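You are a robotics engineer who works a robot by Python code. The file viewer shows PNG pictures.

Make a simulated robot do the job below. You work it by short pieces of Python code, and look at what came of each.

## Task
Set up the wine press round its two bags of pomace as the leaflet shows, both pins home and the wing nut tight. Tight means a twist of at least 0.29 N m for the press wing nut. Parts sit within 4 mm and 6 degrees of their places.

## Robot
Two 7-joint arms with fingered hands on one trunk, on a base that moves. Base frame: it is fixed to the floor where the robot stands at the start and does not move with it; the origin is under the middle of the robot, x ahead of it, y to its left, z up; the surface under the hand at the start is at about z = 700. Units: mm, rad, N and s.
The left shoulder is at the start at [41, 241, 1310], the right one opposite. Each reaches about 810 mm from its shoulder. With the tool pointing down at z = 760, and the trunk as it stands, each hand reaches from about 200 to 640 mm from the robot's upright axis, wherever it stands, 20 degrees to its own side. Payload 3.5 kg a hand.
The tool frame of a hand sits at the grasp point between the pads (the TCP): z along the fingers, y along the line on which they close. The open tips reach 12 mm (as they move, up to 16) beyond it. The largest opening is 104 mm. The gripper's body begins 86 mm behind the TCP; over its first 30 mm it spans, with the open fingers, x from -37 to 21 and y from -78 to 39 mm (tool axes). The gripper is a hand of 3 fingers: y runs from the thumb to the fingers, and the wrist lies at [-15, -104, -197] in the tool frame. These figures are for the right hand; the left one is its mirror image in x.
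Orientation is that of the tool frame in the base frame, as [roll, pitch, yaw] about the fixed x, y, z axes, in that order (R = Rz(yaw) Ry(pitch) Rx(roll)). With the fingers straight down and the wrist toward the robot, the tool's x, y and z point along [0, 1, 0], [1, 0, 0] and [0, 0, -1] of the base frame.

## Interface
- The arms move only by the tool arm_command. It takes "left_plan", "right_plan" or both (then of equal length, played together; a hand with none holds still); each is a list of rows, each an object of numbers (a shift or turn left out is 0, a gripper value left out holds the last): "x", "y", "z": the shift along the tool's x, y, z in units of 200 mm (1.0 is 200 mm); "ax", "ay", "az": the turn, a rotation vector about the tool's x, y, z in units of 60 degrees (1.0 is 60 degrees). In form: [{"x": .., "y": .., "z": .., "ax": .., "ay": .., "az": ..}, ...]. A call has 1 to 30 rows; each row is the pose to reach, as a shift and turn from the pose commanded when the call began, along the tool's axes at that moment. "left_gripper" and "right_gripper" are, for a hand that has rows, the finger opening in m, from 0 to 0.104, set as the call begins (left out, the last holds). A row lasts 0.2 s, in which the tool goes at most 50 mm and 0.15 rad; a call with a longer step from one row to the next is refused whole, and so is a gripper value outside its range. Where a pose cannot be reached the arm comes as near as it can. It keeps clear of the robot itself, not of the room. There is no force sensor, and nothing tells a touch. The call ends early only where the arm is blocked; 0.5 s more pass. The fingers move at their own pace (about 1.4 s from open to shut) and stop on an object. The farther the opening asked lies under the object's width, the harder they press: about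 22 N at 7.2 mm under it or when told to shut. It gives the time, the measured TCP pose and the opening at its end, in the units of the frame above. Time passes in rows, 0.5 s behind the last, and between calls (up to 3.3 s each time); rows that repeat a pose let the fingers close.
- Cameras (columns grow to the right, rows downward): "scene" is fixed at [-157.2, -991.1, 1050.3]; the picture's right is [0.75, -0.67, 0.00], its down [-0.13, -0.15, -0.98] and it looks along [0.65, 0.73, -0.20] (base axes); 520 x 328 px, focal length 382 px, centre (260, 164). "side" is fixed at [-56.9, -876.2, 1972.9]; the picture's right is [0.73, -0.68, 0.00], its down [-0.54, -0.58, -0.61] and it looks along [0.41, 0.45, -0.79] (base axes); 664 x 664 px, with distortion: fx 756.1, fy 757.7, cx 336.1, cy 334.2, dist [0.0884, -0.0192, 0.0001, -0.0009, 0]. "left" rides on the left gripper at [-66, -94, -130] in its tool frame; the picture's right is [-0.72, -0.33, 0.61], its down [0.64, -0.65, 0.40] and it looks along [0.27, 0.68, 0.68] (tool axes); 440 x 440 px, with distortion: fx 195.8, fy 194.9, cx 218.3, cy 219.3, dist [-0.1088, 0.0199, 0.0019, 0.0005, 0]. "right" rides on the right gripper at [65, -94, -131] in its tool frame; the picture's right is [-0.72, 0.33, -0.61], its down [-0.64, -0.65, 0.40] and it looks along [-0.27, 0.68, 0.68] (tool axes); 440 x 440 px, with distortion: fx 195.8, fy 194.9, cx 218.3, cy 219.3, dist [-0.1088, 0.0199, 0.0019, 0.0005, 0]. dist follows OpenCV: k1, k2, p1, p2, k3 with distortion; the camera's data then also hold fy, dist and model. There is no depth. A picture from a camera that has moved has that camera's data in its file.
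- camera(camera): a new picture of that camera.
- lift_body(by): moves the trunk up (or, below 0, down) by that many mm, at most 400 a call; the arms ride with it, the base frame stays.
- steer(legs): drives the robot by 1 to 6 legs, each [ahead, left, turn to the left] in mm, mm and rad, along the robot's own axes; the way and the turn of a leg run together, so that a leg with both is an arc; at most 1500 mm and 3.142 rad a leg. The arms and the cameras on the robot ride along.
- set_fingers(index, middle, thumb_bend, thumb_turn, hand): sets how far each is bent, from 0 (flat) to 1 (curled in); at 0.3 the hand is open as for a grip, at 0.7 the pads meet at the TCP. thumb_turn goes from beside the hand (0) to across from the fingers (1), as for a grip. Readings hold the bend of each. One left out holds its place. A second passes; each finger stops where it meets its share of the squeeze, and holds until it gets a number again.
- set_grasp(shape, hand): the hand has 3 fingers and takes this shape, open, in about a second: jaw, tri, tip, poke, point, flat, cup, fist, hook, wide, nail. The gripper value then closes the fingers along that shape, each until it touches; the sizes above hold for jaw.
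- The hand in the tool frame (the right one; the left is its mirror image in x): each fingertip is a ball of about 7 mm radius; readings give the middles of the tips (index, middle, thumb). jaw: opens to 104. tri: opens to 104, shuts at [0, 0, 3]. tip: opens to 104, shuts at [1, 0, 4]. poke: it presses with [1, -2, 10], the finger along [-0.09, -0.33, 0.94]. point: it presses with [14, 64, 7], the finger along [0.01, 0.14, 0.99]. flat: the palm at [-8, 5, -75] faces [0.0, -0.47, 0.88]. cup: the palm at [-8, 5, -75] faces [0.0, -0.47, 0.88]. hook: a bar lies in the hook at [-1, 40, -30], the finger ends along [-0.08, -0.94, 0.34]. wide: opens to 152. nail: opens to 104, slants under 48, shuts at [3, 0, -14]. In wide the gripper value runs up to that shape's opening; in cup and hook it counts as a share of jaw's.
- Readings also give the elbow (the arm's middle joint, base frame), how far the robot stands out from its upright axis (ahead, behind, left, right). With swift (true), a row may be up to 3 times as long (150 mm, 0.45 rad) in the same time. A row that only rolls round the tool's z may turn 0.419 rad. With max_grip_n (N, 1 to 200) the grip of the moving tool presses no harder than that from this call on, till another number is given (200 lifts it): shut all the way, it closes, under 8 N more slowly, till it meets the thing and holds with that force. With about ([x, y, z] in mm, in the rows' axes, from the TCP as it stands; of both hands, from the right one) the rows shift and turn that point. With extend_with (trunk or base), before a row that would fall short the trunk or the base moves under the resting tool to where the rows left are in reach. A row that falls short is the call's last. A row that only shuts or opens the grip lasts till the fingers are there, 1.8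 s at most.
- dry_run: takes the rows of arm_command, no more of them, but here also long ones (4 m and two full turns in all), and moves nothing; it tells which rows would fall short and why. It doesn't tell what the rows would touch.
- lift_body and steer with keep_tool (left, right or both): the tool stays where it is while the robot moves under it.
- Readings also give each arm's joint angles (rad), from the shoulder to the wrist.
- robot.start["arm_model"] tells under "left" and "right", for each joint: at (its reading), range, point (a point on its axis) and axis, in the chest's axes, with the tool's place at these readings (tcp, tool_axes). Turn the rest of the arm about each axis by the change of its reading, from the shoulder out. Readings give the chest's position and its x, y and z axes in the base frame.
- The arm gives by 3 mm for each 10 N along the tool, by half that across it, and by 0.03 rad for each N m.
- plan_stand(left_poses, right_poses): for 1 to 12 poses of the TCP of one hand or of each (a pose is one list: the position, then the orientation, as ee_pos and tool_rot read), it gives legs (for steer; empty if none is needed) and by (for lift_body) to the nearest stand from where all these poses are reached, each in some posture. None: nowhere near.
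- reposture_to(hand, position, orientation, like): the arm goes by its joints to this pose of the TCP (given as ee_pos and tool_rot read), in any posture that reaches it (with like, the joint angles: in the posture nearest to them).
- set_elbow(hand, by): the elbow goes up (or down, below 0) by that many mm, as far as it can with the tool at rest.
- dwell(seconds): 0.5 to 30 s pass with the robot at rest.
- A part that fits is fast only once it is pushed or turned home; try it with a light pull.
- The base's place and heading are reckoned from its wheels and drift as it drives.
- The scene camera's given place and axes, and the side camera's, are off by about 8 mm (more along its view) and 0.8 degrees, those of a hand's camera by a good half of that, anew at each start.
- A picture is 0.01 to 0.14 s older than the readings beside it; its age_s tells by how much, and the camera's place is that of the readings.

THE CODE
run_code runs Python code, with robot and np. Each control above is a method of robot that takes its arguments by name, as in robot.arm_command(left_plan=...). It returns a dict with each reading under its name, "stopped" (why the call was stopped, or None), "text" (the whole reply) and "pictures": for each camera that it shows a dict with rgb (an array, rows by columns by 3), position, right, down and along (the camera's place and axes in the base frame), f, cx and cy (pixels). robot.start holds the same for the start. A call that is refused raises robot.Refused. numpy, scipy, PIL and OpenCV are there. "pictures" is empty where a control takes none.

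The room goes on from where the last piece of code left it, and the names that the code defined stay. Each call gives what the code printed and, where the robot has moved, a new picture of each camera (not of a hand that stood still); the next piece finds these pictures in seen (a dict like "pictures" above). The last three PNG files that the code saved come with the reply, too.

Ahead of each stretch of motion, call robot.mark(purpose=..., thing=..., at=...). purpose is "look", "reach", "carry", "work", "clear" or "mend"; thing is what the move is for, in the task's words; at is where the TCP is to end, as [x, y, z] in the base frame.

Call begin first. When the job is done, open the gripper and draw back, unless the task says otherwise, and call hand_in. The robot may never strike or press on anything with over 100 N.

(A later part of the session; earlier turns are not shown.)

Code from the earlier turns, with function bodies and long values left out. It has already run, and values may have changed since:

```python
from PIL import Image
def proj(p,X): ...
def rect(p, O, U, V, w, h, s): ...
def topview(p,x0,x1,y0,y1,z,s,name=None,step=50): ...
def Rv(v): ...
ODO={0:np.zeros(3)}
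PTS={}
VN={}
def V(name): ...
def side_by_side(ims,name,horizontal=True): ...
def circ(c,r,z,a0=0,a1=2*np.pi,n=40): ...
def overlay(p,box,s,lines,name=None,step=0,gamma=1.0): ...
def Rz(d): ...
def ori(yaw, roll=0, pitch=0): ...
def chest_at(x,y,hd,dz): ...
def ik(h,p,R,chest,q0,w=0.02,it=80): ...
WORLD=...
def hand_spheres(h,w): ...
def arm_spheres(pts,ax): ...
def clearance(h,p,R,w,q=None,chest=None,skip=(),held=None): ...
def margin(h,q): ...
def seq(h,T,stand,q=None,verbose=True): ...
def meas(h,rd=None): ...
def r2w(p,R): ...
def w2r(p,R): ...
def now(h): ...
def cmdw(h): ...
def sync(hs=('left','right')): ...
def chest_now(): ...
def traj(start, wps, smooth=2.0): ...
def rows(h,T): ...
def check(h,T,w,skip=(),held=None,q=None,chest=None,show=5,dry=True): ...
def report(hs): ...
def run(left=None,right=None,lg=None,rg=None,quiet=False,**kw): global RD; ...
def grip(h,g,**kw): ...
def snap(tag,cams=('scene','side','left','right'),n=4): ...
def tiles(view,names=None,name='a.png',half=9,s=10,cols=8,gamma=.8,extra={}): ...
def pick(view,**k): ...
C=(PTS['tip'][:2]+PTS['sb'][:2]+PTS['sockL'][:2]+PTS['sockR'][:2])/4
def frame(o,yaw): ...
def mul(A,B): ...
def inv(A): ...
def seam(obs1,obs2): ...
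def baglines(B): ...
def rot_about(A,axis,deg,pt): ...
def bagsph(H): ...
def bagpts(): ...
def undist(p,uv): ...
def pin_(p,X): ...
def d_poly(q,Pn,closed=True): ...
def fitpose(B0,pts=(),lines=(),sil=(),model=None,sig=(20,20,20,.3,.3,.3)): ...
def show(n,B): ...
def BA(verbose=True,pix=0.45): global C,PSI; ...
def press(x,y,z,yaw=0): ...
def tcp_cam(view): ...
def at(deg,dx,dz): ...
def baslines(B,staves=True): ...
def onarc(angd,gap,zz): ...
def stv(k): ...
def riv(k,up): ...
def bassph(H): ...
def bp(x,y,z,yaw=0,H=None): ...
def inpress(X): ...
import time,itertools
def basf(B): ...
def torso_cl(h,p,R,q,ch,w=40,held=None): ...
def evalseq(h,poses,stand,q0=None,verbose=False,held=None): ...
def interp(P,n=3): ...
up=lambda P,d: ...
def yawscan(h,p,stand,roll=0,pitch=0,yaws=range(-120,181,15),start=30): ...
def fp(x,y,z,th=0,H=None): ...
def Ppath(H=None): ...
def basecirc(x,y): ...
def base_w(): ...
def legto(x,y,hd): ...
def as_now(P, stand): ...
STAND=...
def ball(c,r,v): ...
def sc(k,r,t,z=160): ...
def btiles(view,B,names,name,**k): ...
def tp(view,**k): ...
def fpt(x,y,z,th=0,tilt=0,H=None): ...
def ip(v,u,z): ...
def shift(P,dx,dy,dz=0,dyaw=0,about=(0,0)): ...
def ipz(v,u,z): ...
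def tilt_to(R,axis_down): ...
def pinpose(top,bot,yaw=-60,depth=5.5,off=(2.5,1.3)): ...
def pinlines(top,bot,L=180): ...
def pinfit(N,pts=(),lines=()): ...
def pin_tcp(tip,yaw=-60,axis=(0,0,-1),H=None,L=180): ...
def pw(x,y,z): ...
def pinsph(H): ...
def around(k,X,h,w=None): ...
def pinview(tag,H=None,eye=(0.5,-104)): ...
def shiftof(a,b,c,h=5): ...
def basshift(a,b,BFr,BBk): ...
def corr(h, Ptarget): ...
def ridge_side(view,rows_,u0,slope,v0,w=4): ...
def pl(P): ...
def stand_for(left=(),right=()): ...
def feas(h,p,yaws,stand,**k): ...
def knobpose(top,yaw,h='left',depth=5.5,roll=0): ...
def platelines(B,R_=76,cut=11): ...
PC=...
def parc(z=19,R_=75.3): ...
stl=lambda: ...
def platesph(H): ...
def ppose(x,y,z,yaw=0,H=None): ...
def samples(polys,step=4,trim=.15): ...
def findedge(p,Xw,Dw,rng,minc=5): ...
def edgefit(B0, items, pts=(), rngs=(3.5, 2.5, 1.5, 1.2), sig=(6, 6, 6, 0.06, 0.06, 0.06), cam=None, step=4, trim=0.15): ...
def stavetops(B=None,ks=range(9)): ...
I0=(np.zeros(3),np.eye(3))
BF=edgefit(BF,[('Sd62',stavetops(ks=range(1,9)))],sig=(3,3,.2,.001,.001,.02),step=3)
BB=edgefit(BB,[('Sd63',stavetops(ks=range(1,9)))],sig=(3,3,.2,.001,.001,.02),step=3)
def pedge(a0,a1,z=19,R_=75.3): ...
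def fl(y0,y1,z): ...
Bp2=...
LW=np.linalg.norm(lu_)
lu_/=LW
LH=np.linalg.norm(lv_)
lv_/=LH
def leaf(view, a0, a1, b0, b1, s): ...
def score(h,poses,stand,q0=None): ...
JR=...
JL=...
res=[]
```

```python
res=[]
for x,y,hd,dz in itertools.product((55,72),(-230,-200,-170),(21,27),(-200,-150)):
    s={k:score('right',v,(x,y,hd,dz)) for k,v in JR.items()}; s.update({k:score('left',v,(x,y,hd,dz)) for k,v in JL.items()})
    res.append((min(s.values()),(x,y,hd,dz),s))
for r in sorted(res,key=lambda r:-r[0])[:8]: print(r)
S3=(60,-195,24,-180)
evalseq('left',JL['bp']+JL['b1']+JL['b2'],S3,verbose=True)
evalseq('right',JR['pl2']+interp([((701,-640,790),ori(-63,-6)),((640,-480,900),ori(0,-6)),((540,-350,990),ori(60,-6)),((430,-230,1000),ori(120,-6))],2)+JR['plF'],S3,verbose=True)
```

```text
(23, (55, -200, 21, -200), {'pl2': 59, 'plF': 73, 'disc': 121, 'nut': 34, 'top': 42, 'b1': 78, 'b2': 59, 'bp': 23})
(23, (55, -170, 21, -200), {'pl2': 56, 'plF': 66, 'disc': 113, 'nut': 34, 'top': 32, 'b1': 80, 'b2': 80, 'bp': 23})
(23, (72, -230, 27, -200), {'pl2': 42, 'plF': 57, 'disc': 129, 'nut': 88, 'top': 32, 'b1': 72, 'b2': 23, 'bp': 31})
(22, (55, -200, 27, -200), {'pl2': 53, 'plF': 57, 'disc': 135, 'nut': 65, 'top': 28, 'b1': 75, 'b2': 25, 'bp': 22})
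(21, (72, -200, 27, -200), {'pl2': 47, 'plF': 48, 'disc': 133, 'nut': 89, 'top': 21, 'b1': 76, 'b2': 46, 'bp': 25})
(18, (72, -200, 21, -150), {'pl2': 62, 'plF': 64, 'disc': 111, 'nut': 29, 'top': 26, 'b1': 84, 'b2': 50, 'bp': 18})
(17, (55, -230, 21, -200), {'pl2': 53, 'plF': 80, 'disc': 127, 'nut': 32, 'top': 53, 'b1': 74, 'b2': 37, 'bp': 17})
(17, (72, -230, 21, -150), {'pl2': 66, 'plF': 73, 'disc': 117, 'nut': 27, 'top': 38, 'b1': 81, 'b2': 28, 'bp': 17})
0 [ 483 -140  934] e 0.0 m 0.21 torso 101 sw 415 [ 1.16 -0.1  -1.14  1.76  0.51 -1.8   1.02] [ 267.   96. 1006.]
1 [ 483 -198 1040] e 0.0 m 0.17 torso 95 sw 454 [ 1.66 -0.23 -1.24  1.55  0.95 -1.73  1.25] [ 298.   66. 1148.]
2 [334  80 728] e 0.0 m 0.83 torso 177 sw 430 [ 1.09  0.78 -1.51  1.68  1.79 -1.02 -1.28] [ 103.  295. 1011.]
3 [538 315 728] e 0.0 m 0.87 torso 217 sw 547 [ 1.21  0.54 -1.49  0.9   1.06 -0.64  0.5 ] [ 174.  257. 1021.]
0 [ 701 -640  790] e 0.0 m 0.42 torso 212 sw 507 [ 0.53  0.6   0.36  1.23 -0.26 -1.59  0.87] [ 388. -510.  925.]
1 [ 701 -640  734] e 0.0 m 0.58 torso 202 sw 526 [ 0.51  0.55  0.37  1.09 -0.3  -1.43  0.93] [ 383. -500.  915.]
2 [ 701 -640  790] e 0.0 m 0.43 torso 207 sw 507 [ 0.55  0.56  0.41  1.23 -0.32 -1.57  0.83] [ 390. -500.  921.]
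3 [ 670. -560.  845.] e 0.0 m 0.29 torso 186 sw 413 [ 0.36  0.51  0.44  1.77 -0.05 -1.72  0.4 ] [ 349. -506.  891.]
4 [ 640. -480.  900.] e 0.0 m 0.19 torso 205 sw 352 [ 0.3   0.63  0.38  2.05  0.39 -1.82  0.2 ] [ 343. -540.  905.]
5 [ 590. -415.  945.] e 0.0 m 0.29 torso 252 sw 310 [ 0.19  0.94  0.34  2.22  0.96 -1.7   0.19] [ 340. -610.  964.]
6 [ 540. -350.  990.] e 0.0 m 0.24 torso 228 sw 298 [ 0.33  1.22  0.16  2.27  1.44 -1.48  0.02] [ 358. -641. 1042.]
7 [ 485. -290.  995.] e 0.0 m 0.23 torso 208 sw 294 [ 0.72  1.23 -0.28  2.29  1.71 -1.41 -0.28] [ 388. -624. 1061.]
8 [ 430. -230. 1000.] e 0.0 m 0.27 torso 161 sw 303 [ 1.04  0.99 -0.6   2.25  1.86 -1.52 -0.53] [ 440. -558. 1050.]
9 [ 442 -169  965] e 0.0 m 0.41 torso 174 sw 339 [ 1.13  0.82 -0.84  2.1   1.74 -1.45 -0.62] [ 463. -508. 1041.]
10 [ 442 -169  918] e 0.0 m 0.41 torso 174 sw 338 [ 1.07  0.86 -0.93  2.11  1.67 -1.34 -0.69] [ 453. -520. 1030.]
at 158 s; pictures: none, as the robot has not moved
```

```python
PB=Bp2
p,R=cmdw('left'); p0=p+[0,0,1.0]
TL=[(p,R),(p0,R)]+traj((p0,R),[(p0+[0,0,22],R,11),(p0+[12,6,115],R,30)],smooth=1.5)
pr,Rr=cmdw('right'); TR_=traj((pr,Rr),[(pr+[0,0,76],Rr,12)],smooth=1.5)
check('left',TL,26,skip=('pl1',),dry=False); check('right',TR_,104,dry=False)
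robot.mark(purpose='clear',thing='half plate',at=TL[-1][0].round(0).tolist())
run(left=TL,right=TR_,lg=25)
snap('67',('left','side','scene'))
overlay(V('L67'),(220,200,400,360),6,platelines(PB,75.3)+stl(),'a.png',gamma=.7,step=10)
overlay(V('Sd67'),(235,250,345,345),9,platelines(PB,75.3),'b.png',gamma=.7,step=10)
```

```text
left 9 rows; ik err 0.0 margin 0.40 q [ 1.24  1.68 -1.49  1.7   2.23 -0.95 -1.28] [('fingers-basB', 8, 0), ('hand-spindle', 12, 0), ('fingers-bagB', 22, 0), ('fingers-spindle', 23, 0), ('fingers-bagF', 38, 0)]
right 8 rows; ik err 0.0 margin 0.47 q [ 0.49  1.08 -0.43  2.04  1.51 -1.05 -0.42] [('fingers-table', 296, 0), ('hand-table', 370, 0), ('fingers-pl1', 455, 0), ('arm-table', 464, 0), ('fingers-holder', 465, 0)]
left at [ 536.9 -159.7 1032.8] off cmd [ 2.2 -0.   0.9] rot deg [-0.23 -0.01 -0.13] grip 24.3 q [ 1.59  1.68 -1.8   1.7   2.18 -0.98 -1.25] elbow [259.6, 25.6, 1304.3]
right at [ 355.1 -845.6 1062.1] off cmd [-0.7  0.2  0.1] rot deg [-0.07  0.09 -0.11] grip 103.9 q [ 0.48  1.06 -0.41  2.04  1.5  -1.07 -0.43] elbow [-13.4, -984.4, 1175.7]
t 160.5 chest [58.1, -476.3, 1309.8] [34.4, -469.6, -0.353]
at 160 s; pictures: scene, right, left, side, a.png, b.png
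```

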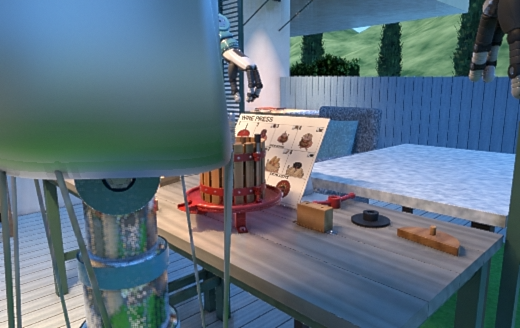

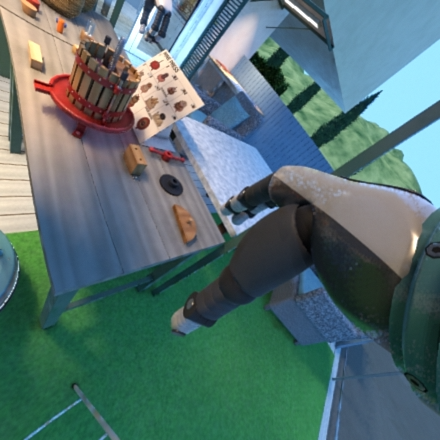

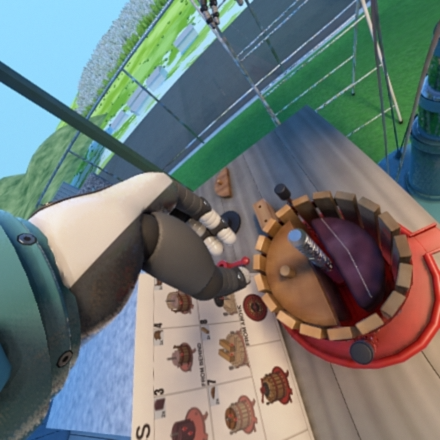

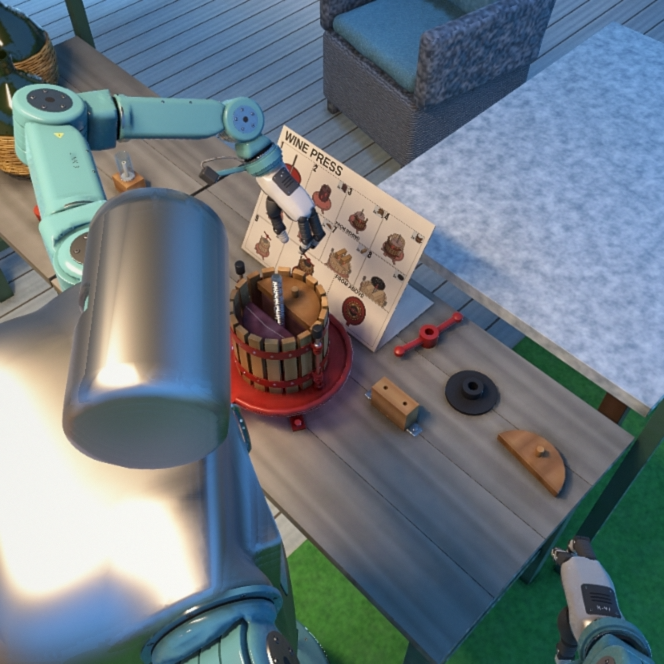

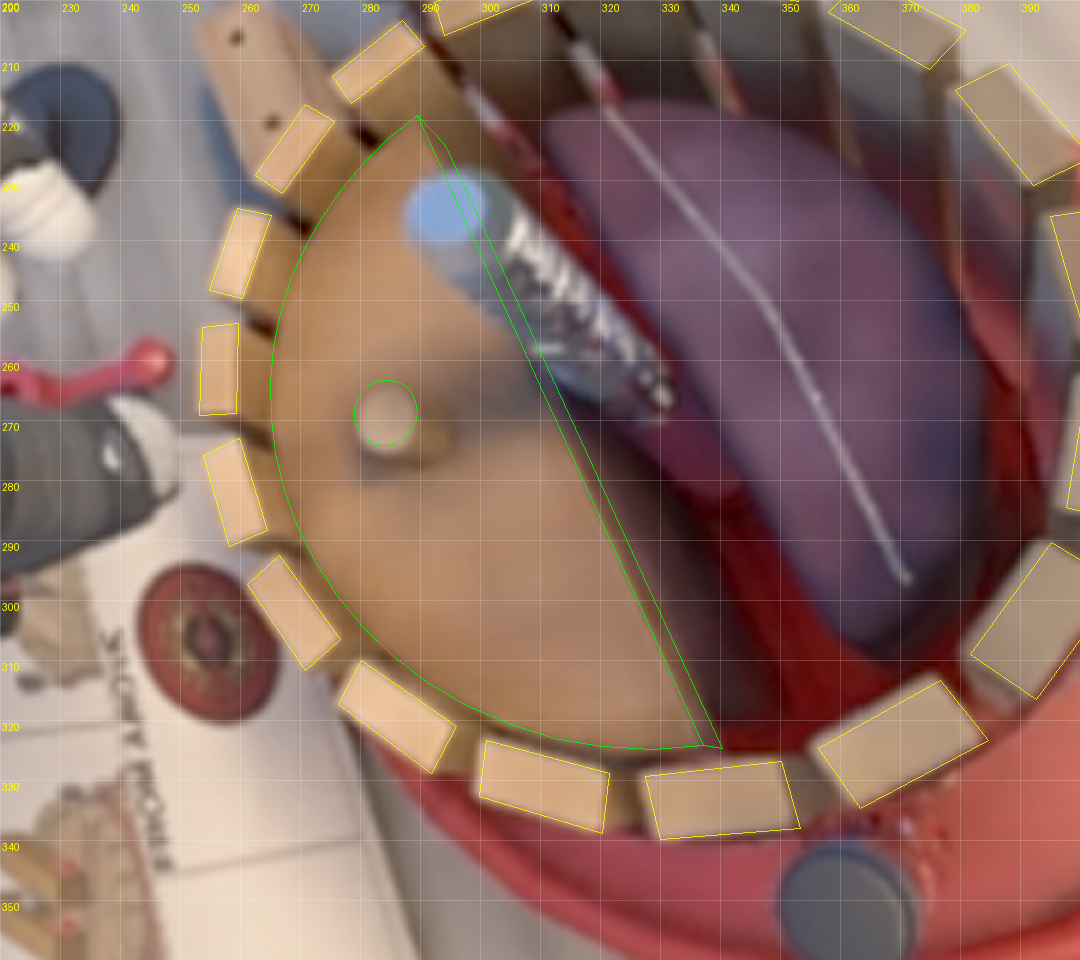

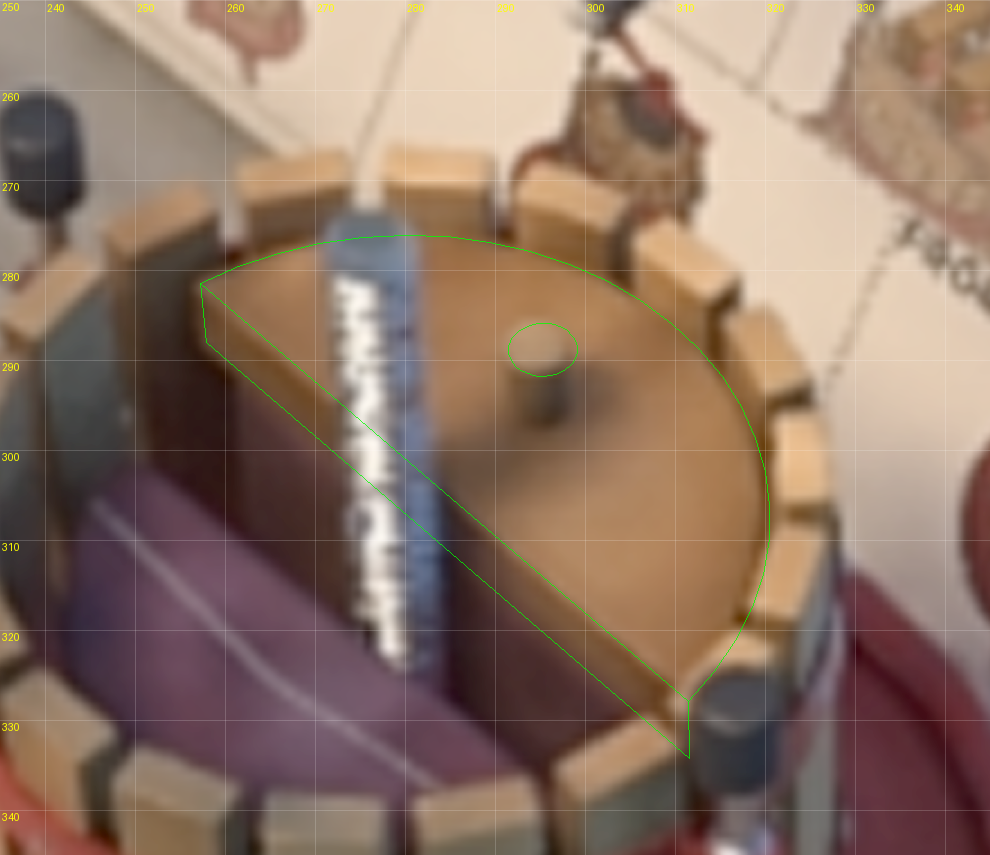

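```python
edgefit(I0,[('L67',stavetops(BF)+stavetops(BB))],pts=[('L67',PTS['tip'],(294.2,235.0))],cam='L67',sig=(2,2,2,.004,.004,.004),step=3)
BF=edgefit(BF,[('Sd67',stavetops(ks=range(1,9))),('L67',stavetops())],sig=(3,3,2,.001,.001,.02),step=3); show('BF',mul(inv(press(0,0,0,0)),BF))
BB=edgefit(BB,[('Sd67',stavetops(ks=range(1,9))),('L67',stavetops())],sig=(3,3,2,.001,.001,.02),step=3); show('BB',mul(inv(press(0,0,0,0)),BB))
PB=edgefit(PB,[('L67',[pedge(-78,78),fl(5,70,19)]),('Sd67',[pedge(-50,50),fl(-55,-5,19),fl(35,74,19)])],pts=[('L67',PC['K'],(284.2,269.6)),('Sd67',PC['K'],(294.8,288.4))],sig=(3,3,3,.02,.02,.03),trim=.05); show('PB',mul(inv(press(0,0,0)),PB))
leg=legto(*S3[:3]); print(leg)
robot.mark(purpose='reach',thing='second half plate',at=[701,-640,734])
RD=robot.steer(legs=[leg]); STAND+=1; sync(); print(RD['stopped'],RD['robot x, y, heading'],now('left')[0],now('right')[0])
snap('68')
```

```text
edgefit n 250 med 0.3 x [-1.2  0.7  0.6] [ 0.03 -0.11 -0.11]
edgefit n 231 med 0.29 x [0.1 0.  0.1] [ 0.01 -0.01  0.04]
BF [ -1.9  -0.4 760.6] xyz deg [  -0.    0. -180.]
edgefit n 233 med 0.21 x [-0.1  0.1 -0. ] [-0.   -0.02 -0.08]
BB [ -2.5   0.2 761.3] xyz deg [ 0.1 -0.  -0.4]
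edgefit n 76 med 0.19 x [-0.6  0.9 -0.5] [-0.7   0.55 -0.05]
PB [  1.3   0.9 886.5] xyz deg [ 0.3  0.3 -1. ]
[32.675184134376316, 287.3566209081677, 0.7731449057447854]
None [63.8, -197.2, 0.365] [ 225.6  370.4 1032.6] [ 546.7 -262.2 1061.9]
at 163 s; pictures: scene, right, left, side
```

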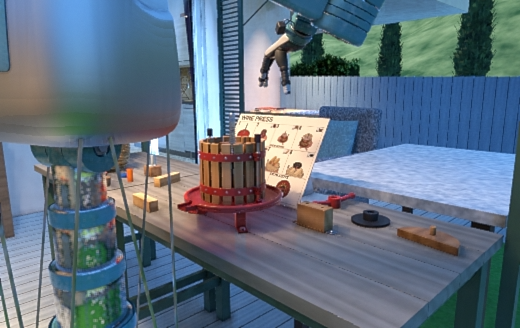

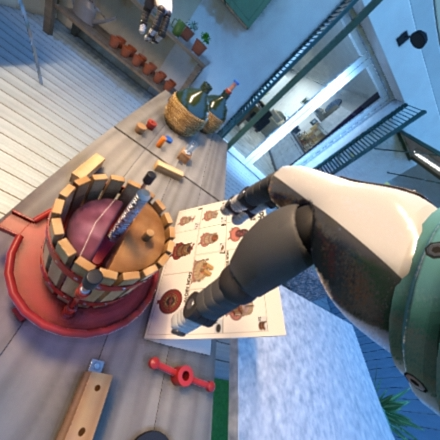

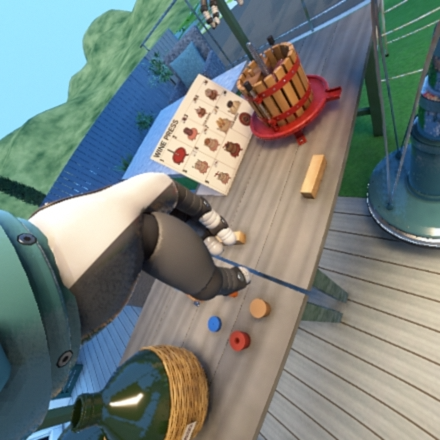

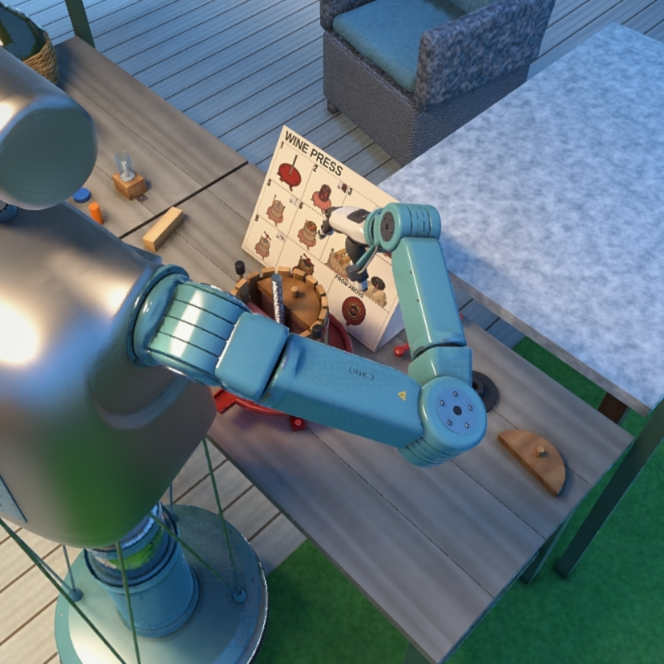

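```python
ODO[STAND]=ODO[STAND-1].copy()
tiles('R68',['tip','BR','TR','hub','ballN','ballF','fa','ph1','ph2','hnl','hnr','hfr','bolt','b1fl','b1nl','blue','red','cork','i8','BL'],'a.png',half=14,s=6,cols=7)
tiles('L68',['TL','TR','BL','b1fl','b1nl','b1nr','b1fr','blue','red','cork','fa','s1','i2','tnr','tip'],'b.png',half=14,s=6,cols=7)
```

```text
at 163 s; pictures: a.png, b.png
```

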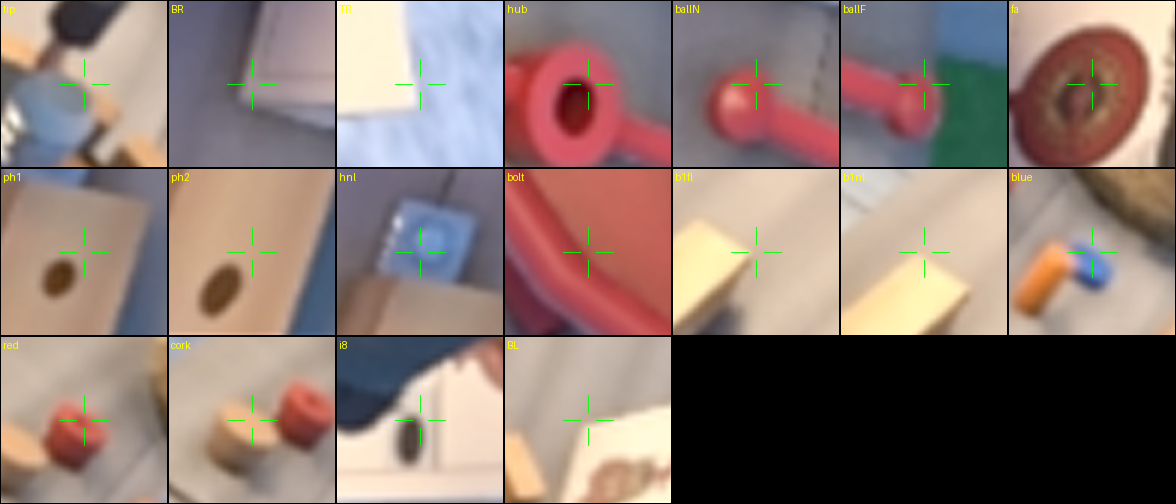

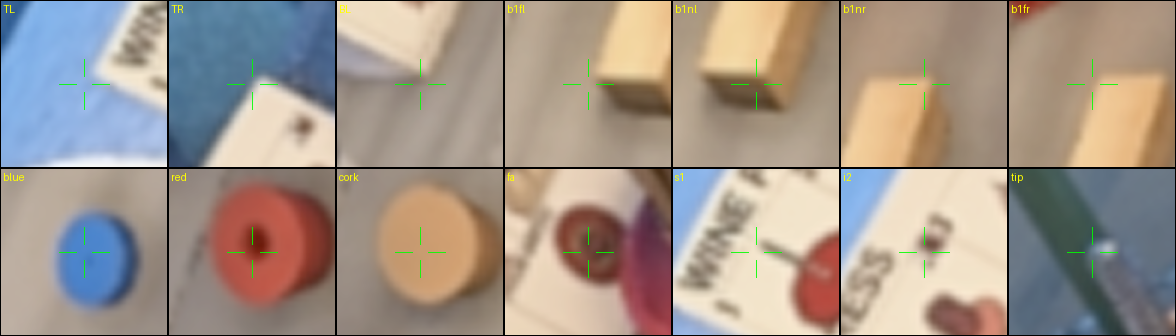

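```python
pick('R68',BR=(241,101),TR=(419,109),hub=(575,105),ballN=(742,106),ballF=(912,104),fa=(1076,100),ph1=(59,278),ph2=(221,289),hnl=(390,277),b1fl=(751,249),b1nl=(918,256),red=(79,421),cork=(243,424),i8=(410,440),BL=(582,424))
pick('L68',TL=(98,73),TR=(257,77),BL=(428,77),b1fl=(597,78),b1nl=(767,77),b1nr=(931,77),b1fr=(1100,75),blue=(92,260),red=(256,244),cork=(428,245),fa=(592,246),s1=(766,244),i2=(933,246))
keep={k:VN[k].copy() for k in('L65','L66','L67')}
Pold=press(0,0,0)
BA(True); sync()
d=mul(press(0,0,0),inv(Pold)); BF,BB,PB=[mul(d,x) for x in(BF,BB,PB)]
print(base_w()[0],now('left')[0],now('right')[0],{k:VN[k].round(4) for k in('L68','R68')})
overlay(V('R68'),(30,160,200,310),7,stl()+platelines(PB,75.3)+[circ(C,6.25,993.2)],'a.png',gamma=.7)
```

```text
rms px 0.26 big: [('L1', 'b1fr', [-1.3, 1.8])]
scene [ 1.6 -0.9 -9.1] [0.37 0.37 0.43]
side [ 1.3 -3.1  3. ] [ 0.18  0.82 -0.01]
left [-6.1 -1.  -2.6] [-0.39 -0.3   0.23]
right [1.6 3.7 2.1] [-0.07 -0.07  0.04]
odo 1 [-0.597  0.018 -0.002]
odo 2 [ 2.877 -6.576 -0.001]
odo 3 [ 5.974 -2.39   0.003]
C [ 482.9 -169.4] 1.64 tip z 993.2 sock z 770.2
[  69.774 -199.59     0.   ] [ 230.138  368.417 1032.6  ] [ 552.837 -263.369 1061.9  ] {'L68': array([ 0.043, -0.304,  0.436, -0.001, -0.001, -0.   ]), 'R68': array([-0.028,  0.291,  0.02 ,  0.   , -0.001,  0.   ])}
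at 163 s; pictures: a.png
```

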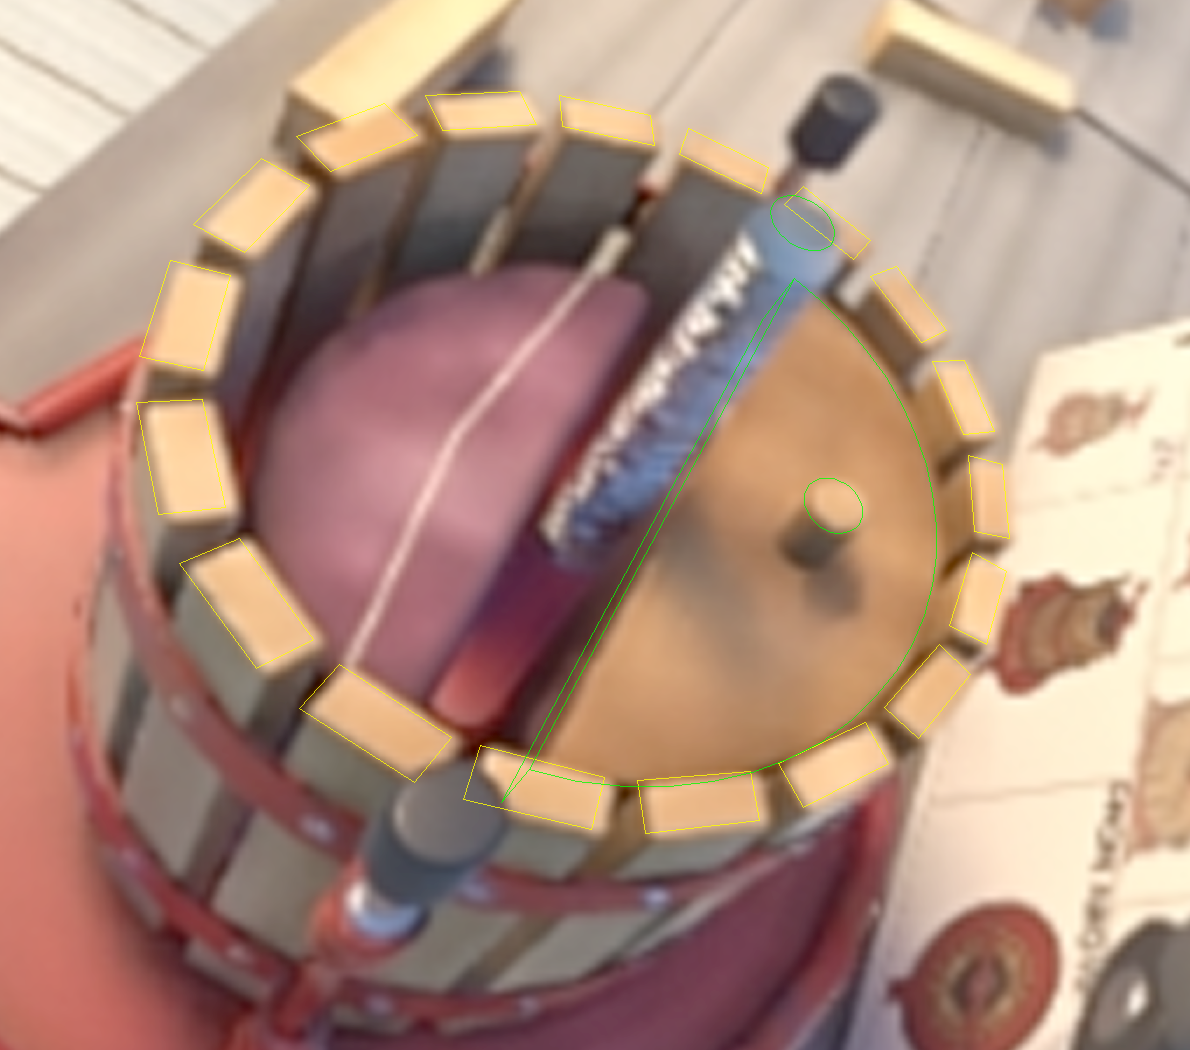

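```python
b=base_w(); S3=(b[0][0],b[0][1],np.degrees(np.arctan2(b[1][1,0],b[1][0,0])),-185); print(S3)
print({k:score('right',v,S3) for k,v in JR.items()},{k:score('left',v,S3) for k,v in JL.items()})
WORLD['basR']=basf(BF); WORLD['basB']=basf(BB); WORLD.pop('pl1',None)
PL2=frame((PTS['k2'][0]-40*np.cos(np.radians(-6.2)),PTS['k2'][1]-40*np.sin(np.radians(-6.2)),701.3),-6.2)
G=knobpose(PTS['k2'],-63,'right',roll=-6); print(G[0])
TR_=traj(cmdw('right'),[((620,-440,1030),ori(10,-3,-5),40,.145),(G[0]+[0,0,185+48],G[1],40,.145)],smooth=2)
TL=traj(cmdw('left'),[((538,315,800+185),ori(19.5),22,.08)],smooth=2)
check('right',TR_,104); check('left',TL,25)
```

```text
(np.float64(69.77445553183307), np.float64(-199.5902217524281), np.float64(21.057877930596053), -185)
{'pl2': 59, 'plF': 65, 'disc': 132, 'nut': 47, 'top': 32} {'b1': 80, 'b2': 69, 'bp': 15}
[ 703.543 -639.126  734.098]
right 20 rows; ik err 0.0 margin 0.32 q [ 0.59  1.02 -0.42  1.24  0.41 -1.55  1.37] [('fingers-spindle', 103, 0), ('fingers-pinR', 118, 0), ('fingers-basB', 138, 1), ('fingers-basR', 146, 0), ('hand-spindle', 168, 0)]
dry: every row is in reach
right fingertips at the last pose, as now bent (base frame): [[727.0, -688.0, 964.0], [712.0, -697.0, 965.0], [669.0, -586.0, 965.0]]
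left 17 rows; ik err 0.0 margin 0.68 q [ 1.27  0.78 -1.4   1.28  0.99 -0.86  0.63] [('fingers-airlock', 169, 16), ('arm-demijohn', 199, 7), ('hand-demijohn', 201, 6), ('fingers-bungs', 212, 13), ('hand-airlock', 225, 16)]
dry: every row is in reach
left fingertips at the last pose, as now bent (base frame): [[554.0, 317.0, 981.0], [548.0, 333.0, 981.0], [515.0, 309.0, 982.0]]
at 163 s; pictures: scene, side
```

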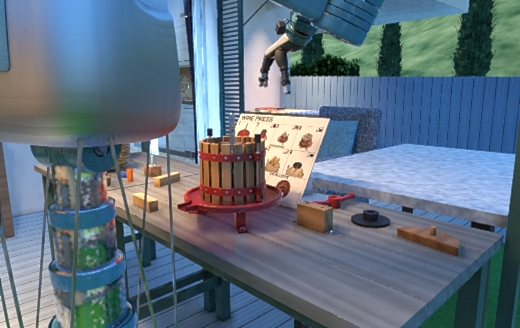

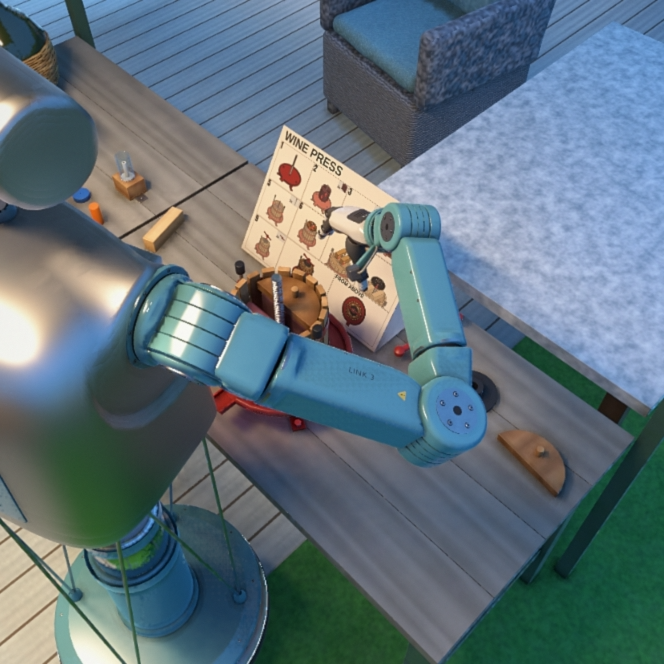

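```python
robot.mark(purpose='reach',thing='second half plate',at=G[0].round(0).tolist())
run(left=TL,right=TR_,rg=30,max_grip_n=14)
if not RD['stopped']:
    RD=robot.lift_body(by=-185); sync(); print(RD['stopped'],RD['chest position'],RD['chest axes'],now('left')[0],now('right')[0],RD['right_joint angles'],RD['right_elbow'])
```

```text
left at [536.5 316.8 982.5] off cmd [-1.5  1.8 -2.5] rot deg [-0.25  0.01 -0.09] grip 24.3 q [ 1.52  0.77 -1.84  1.27  1.15 -0.67  0.75] elbow [166.0, 304.5, 1275.5]
right at [ 702.5 -639.   968.3] off cmd [-1.1  0.1  1.2] rot deg [-0.04 -0.    0.08] grip 30.3 q [ 0.55  0.95 -0.28  1.24  0.32 -1.58  1.29] elbow [377.6, -590.8, 1163.2]
t 168.0 chest [83.2, -186.8, 1312.9] [63.8, -196.7, 0.365]
None [132.9, -169.1, 1124.5] [[0.9143, 0.3515, -0.2011], [-0.3589, 0.9334, 0.0], [0.1877, 0.0722, 0.9796]] [538.574 315.697 801.8  ] [ 701.487 -638.294  782.7  ] [0.398, 0.819, 0.183, 1.482, 0.119, -1.682, 1.11] [380.4, -570.5, 928.9]
at 171 s; pictures: scene, right, left, side
```

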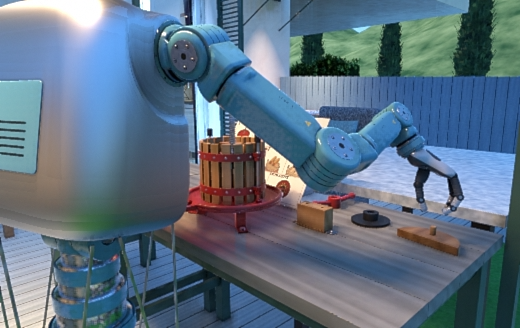

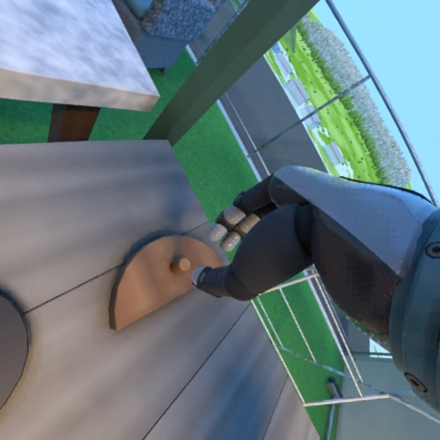

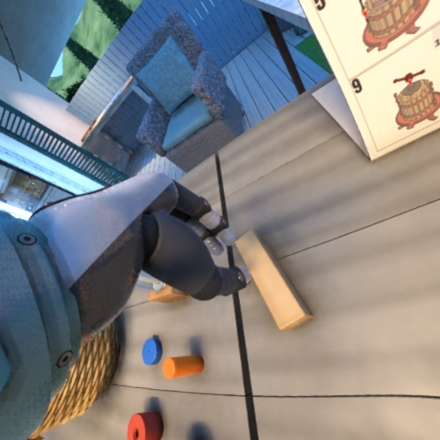

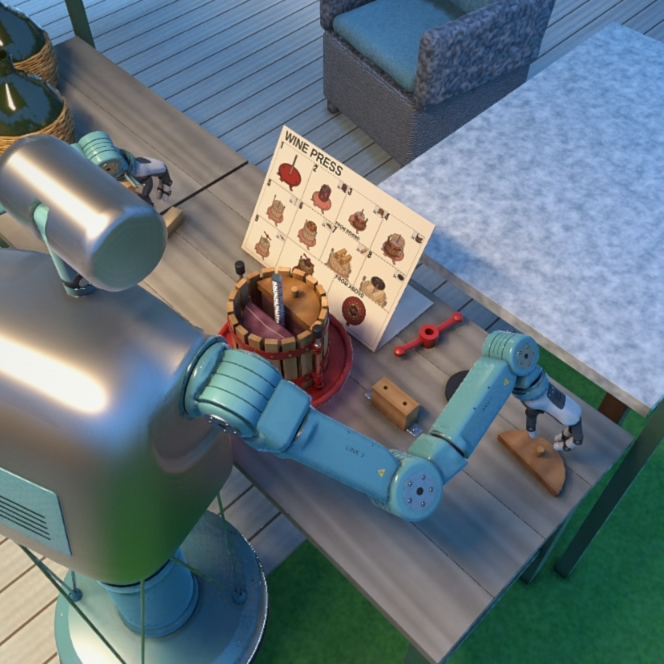

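```python
snap('69')
overlay(V('R69'),around('R69',PTS['k2']-[0,0,20],95),5,platelines(PL2,75.3),'a.png',gamma=.7,step=10)
tiles('R69',['k2','p2R','tfr','disc','hub','ballN','ballF','tnr','hfr','hnr','ph2','BR'],'b.png',half=12,s=7,cols=7)
Image.fromarray(V('L69')['rgb']).resize((1100,1100),Image.LANCZOS).save('c.png')
```

```text
at 171 s; pictures: a.png, b.png, c.png
```

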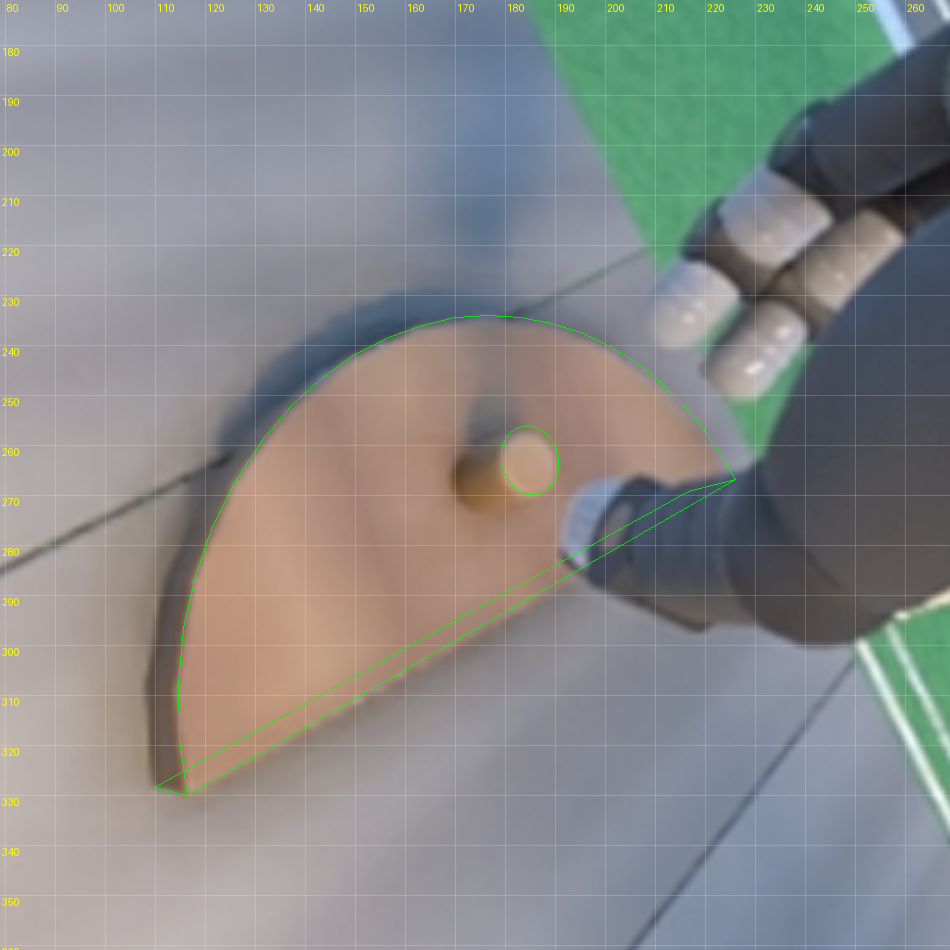

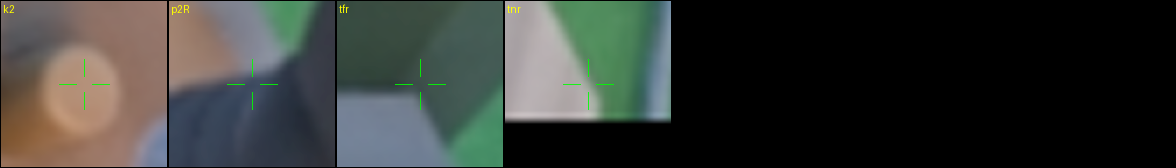

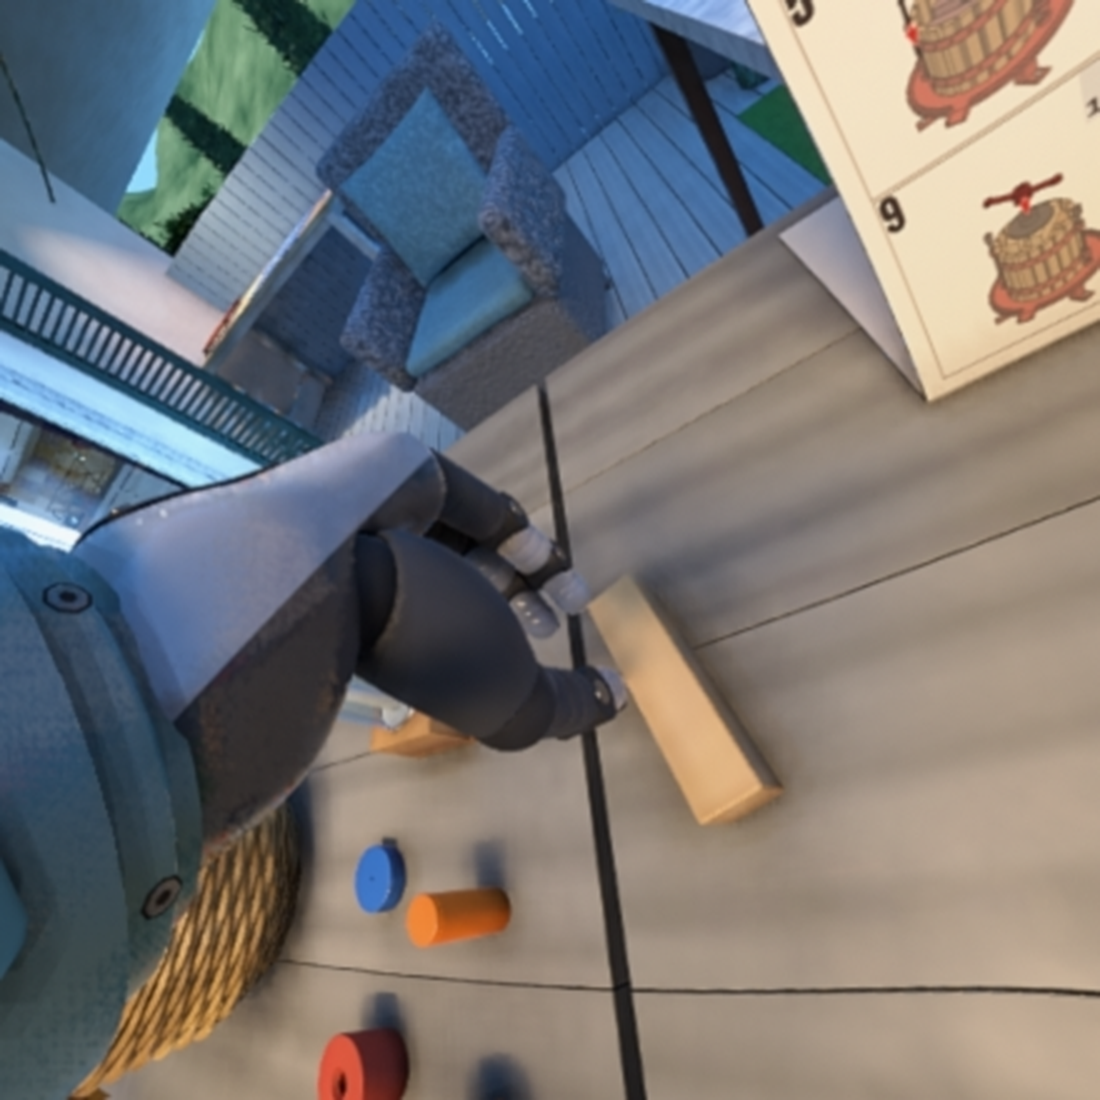

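```python
PL2=edgefit(PL2,[('R69',[pedge(-70,78),fl(0,72,19)])],pts=[('R69',PC['K'],proj(V('R69'),PTS['k2'])[0]+[-.4,.9])],sig=(3,3,.1,.001,.001,.03),trim=.05); show('PL2',PL2)
k2=PL2[1]@PC['K']+PL2[0]; print(k2)
G=knobpose(k2,-63,'right',roll=-6)
HP2=mul(inv(G),PL2)
def p2(x,y,z,yaw,H=None): return mul(press(x,y,z,yaw),inv(HP2 if H is None else H))
def kp(p,yaw): return (np.array(p,float),ori(yaw,-6))
fin=p2(-5,0,934,180); print(fin[0],np.degrees(np.arctan2(fin[1][1,1],fin[1][0,1])))
Wp=[(G[0]+[0,0,25],G[1],14),kp((670,-560,860),-35)+(36,.145),kp((560,-400,985),45)+(36,.145),kp((440,-290,1005),112)+(36,.145),p2(-20,-40,966,180)+(30,.1),p2(-10,0,956,180)+(22,),fin+(12,)]
T1=traj(cmdw('right'),[(G[0],G[1],16)],smooth=1)
T2=traj(G,Wp,smooth=2); print(len(T2))
q=check('right',T1,30,dry=False); check('right',T2,6,held=platesph(HP2),q=q,dry=False,show=7)
print(robot.dry_run(right_plan=rows('right',[G]+T2[1::2]+[p2(-1,0,886,180)]))['text'][:500])
ch=chest_now(); q=np.array(RD['right_joint angles'])
for P_ in [G]+T2[3::4]+[T2[-1]]:
    q,e,pts=ik('right',P_[0],P_[1],ch,q); print(P_[0].round(),round(e),q.round(2),round(torso_cl('right',P_[0],P_[1],q,ch)),pts[3].round())
```

```text
edgefit n 41 med 0.11 x [-0.6  0.9 -0. ] [ 0.    0.   -0.48]
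PL2 [ 661.3 -635.4  701.3] xyz deg [ 0.   0.  -6.7]
[ 701.012 -640.099  740.278]
[ 436.3   -172.418  967.272] 125.31989602869699
32
right 5 rows; ik err 0.0 margin 0.33 q [ 0.38  0.78  0.13  1.39  0.1  -1.56  1.17] [('fingers-table', 24, 4), ('hand-table', 99, 4), ('arm-table', 149, 4), ('arm-holder', 153, 4), ('hand-holder', 165, 4)]
right 32 rows; ik err 0.0 margin 0.04 q [-0.7   2.25  0.99  2.33  2.23 -0.7  -0.79] [('held-table', 5, 0), ('held-spindle', 5, 25), ('held-basR', 15, 31), ('held-basB', 19, 31), ('held-pinR', 23, 21), ('fingers-spindle', 24, 31), ('held-pinL', 25, 31)]
right hand would fall short: row 14 (row 14: joint 4 at its end (1 is at the shoulder); short by 52.0 mm and 5.934 rad; another posture of the arm reaches the last pose; with extend_with the robot looks for a place from which the rows are in reach)
right fingertips at the last pose, as now bent (base frame): [[419.0, -156.0, 915.0], [433.0, -147.0, 916.0], [450.0, -190.0, 916.0]]
[ 703. -639.  735.] 0 [ 0.37  0.81  0.09  1.39  0.13 -1.56  1.2 ] 230 [ 382. -571.  922.]
[ 692. -613.  792.] 0 [ 0.27  1.19 -0.14  1.66  0.54 -1.56  1.42] 275 [ 379. -635. 1007.]
[ 653. -536.  879.] 0 [-0.32  1.33  0.51  2.12  0.75 -1.5   1.15] 286 [ 344. -667. 1057.]
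[ 608. -470.  930.] 0 [-0.37  1.2   0.8   2.35  1.   -1.47  0.62] 260 [ 318. -669. 1034.]
[ 563. -405.  980.] 0 [-0.3   1.25  0.92  2.42  1.43 -1.44  0.21] 210 [ 332. -670. 1049.]
[ 505. -350.  994.] 0 [-0.18  1.33  0.83  2.46  1.79 -1.37 -0.18] 189 [ 350. -667. 1065.]
[ 447. -295. 1003.] 0 [-0.06  1.65  0.6   2.48  2.16 -1.12 -0.63] 135 [ 383. -656. 1152.]
[ 426. -195.  995.] 0 [-0.63  2.14  1.05  2.38  2.28 -0.82 -0.78] 93 [ 467. -560. 1233.]
[ 436. -172.  967.] 0 [-0.72  2.24  1.02  2.33  2.21 -0.72 -0.78] 104 [ 486. -533. 1232.]
[ 436. -172.  967.] 0 [-0.72  2.24  1.02  2.33  2.21 -0.72 -0.78] 104 [ 486. -533. 1232.]
at 171 s; pictures: scene, side
```

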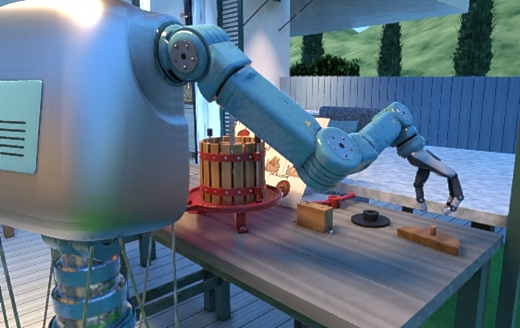

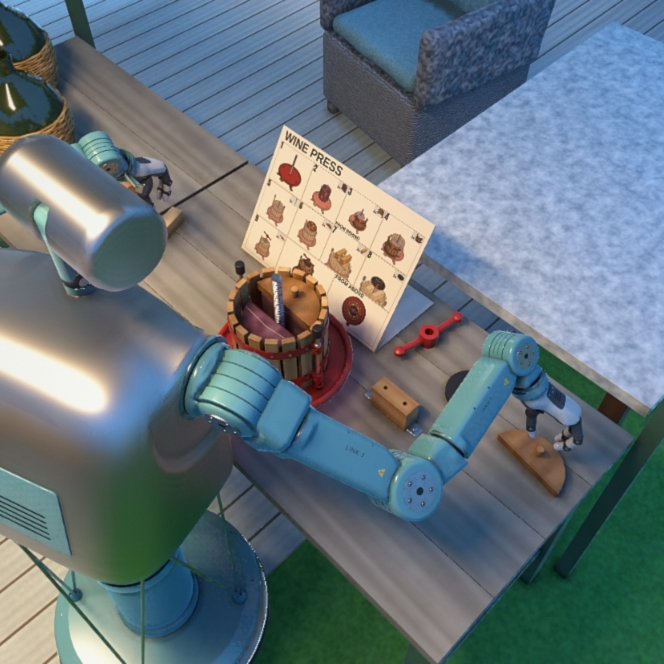

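```python
CH_LOW=chest_now(); _chest_at0=chest_at
def chest_at(x,y,hd,dz):
    a=np.radians(3.4+8.2*(-dz/187)) if dz<0 else np.radians(3.4); Q=Rz(hd)
    return np.array([x,y,1311.5+dz])+Q@np.array([22+372*(np.sin(a)-np.sin(np.radians(3.4))),0,0]),Q@Rv(np.array([0,a,0]))
print(chest_at(*S3[:3],-187)[0],CH_LOW[0])
for dz in(-187,-140,-100,-60,0):
    s=S3[:3]+(dz,); print(dz,{k:score('right',v,s) for k,v in JR.items()},{k:score('left',v,s) for k,v in JL.items()})
Wp=[(G[0]+[0,0,25],G[1],14),kp((690,-540,870),-30)+(38,.145),kp((610,-370,1010),50)+(38,.145),kp((490,-255,1045),116)+(38,.145),p2(-20,-8,1003,180)+(30,.1),p2(-12,0,965,180)+(22,),fin+(12,)]
T2=traj(G,Wp,smooth=2); print(len(T2))
q=check('right',T1,30,dry=False); check('right',T2,6,held=platesph(HP2),q=q,dry=False,show=7)
```

```text
[ 139.522 -172.736 1124.5  ] [ 138.804 -171.315 1124.5  ]
-187 {'pl2': 45, 'plF': 29, 'disc': 134, 'nut': 122, 'top': 3} {'b1': 75, 'b2': 100, 'bp': -115}
-140 {'pl2': 68, 'plF': 37, 'disc': 147, 'nut': 75, 'top': 1} {'b1': 89, 'b2': 97, 'bp': -241}
-100 {'pl2': 56, 'plF': 46, 'disc': 102, 'nut': 31, 'top': 4} {'b1': 95, 'b2': 56, 'bp': -106}
-60 {'pl2': 12, 'plF': 58, 'disc': 54, 'nut': -12, 'top': 12} {'b1': 101, 'b2': 9, 'bp': 7}
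0 {'pl2': -154, 'plF': 81, 'disc': -39, 'nut': -452, 'top': 29} {'b1': 78, 'b2': -208, 'bp': 18}
34
right 5 rows; ik err 0.0 margin 0.33 q [ 0.38  0.78  0.13  1.39  0.1  -1.56  1.17] [('fingers-table', 24, 4), ('hand-table', 99, 4), ('arm-table', 149, 4), ('arm-holder', 153, 4), ('hand-holder', 165, 4)]
right 34 rows; ik err 0.0 margin 0.18 q [-0.72  2.24  1.02  2.33  2.21 -0.72 -0.78] [('held-table', 5, 0), ('held-spindle', 7, 33), ('held-basR', 15, 33), ('held-basB', 19, 33), ('fingers-spindle', 24, 33), ('held-pinL', 25, 33), ('fingers-table', 28, 0)]
at 171 s; pictures: none, as the robot has not moved
```

```python
robot.mark(purpose='reach',thing='second half plate',at=G[0].round(0).tolist())
run(right=T1)
snap('70',('right','side','scene'))
tips=np.array(RD['right_fingertips']); N=now('right'); tw=tips@N[1].T+N[0]
print('knob top in tool',((k2-N[0])@N[1]).round(1),tips)
side_by_side([overlay(V(k),around(k,k2-[0,0,10],h),s,platelines(PL2,75.3)+[(ball(c,7,V(k)),(255,255,0,200)) for c in tw],gamma=.7) for k,h,s in(('R70',45,7),('Sd70',26,10),('S70',22,11))],'a.png')
```

```text
right at [ 702.9 -639.5  733. ] off cmd [ 0.  -0.9 -1.6] rot deg [ 0.13 -0.05  0.24] grip 30.3 q [ 0.38  0.76  0.15  1.38  0.07 -1.55  1.15] elbow [377.6, -560.8, 915.6]
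t 172.2 chest [132.9, -169.1, 1124.5] [63.8, -196.7, 0.365]
knob top in tool [-2.7 -0.3 -7. ] [[  6.1  21.7   3.5]
 [-11.   21.2   4.6]
 [  0.1 -23.    3.6]]
at 172 s; pictures: scene, right, side, a.png
```

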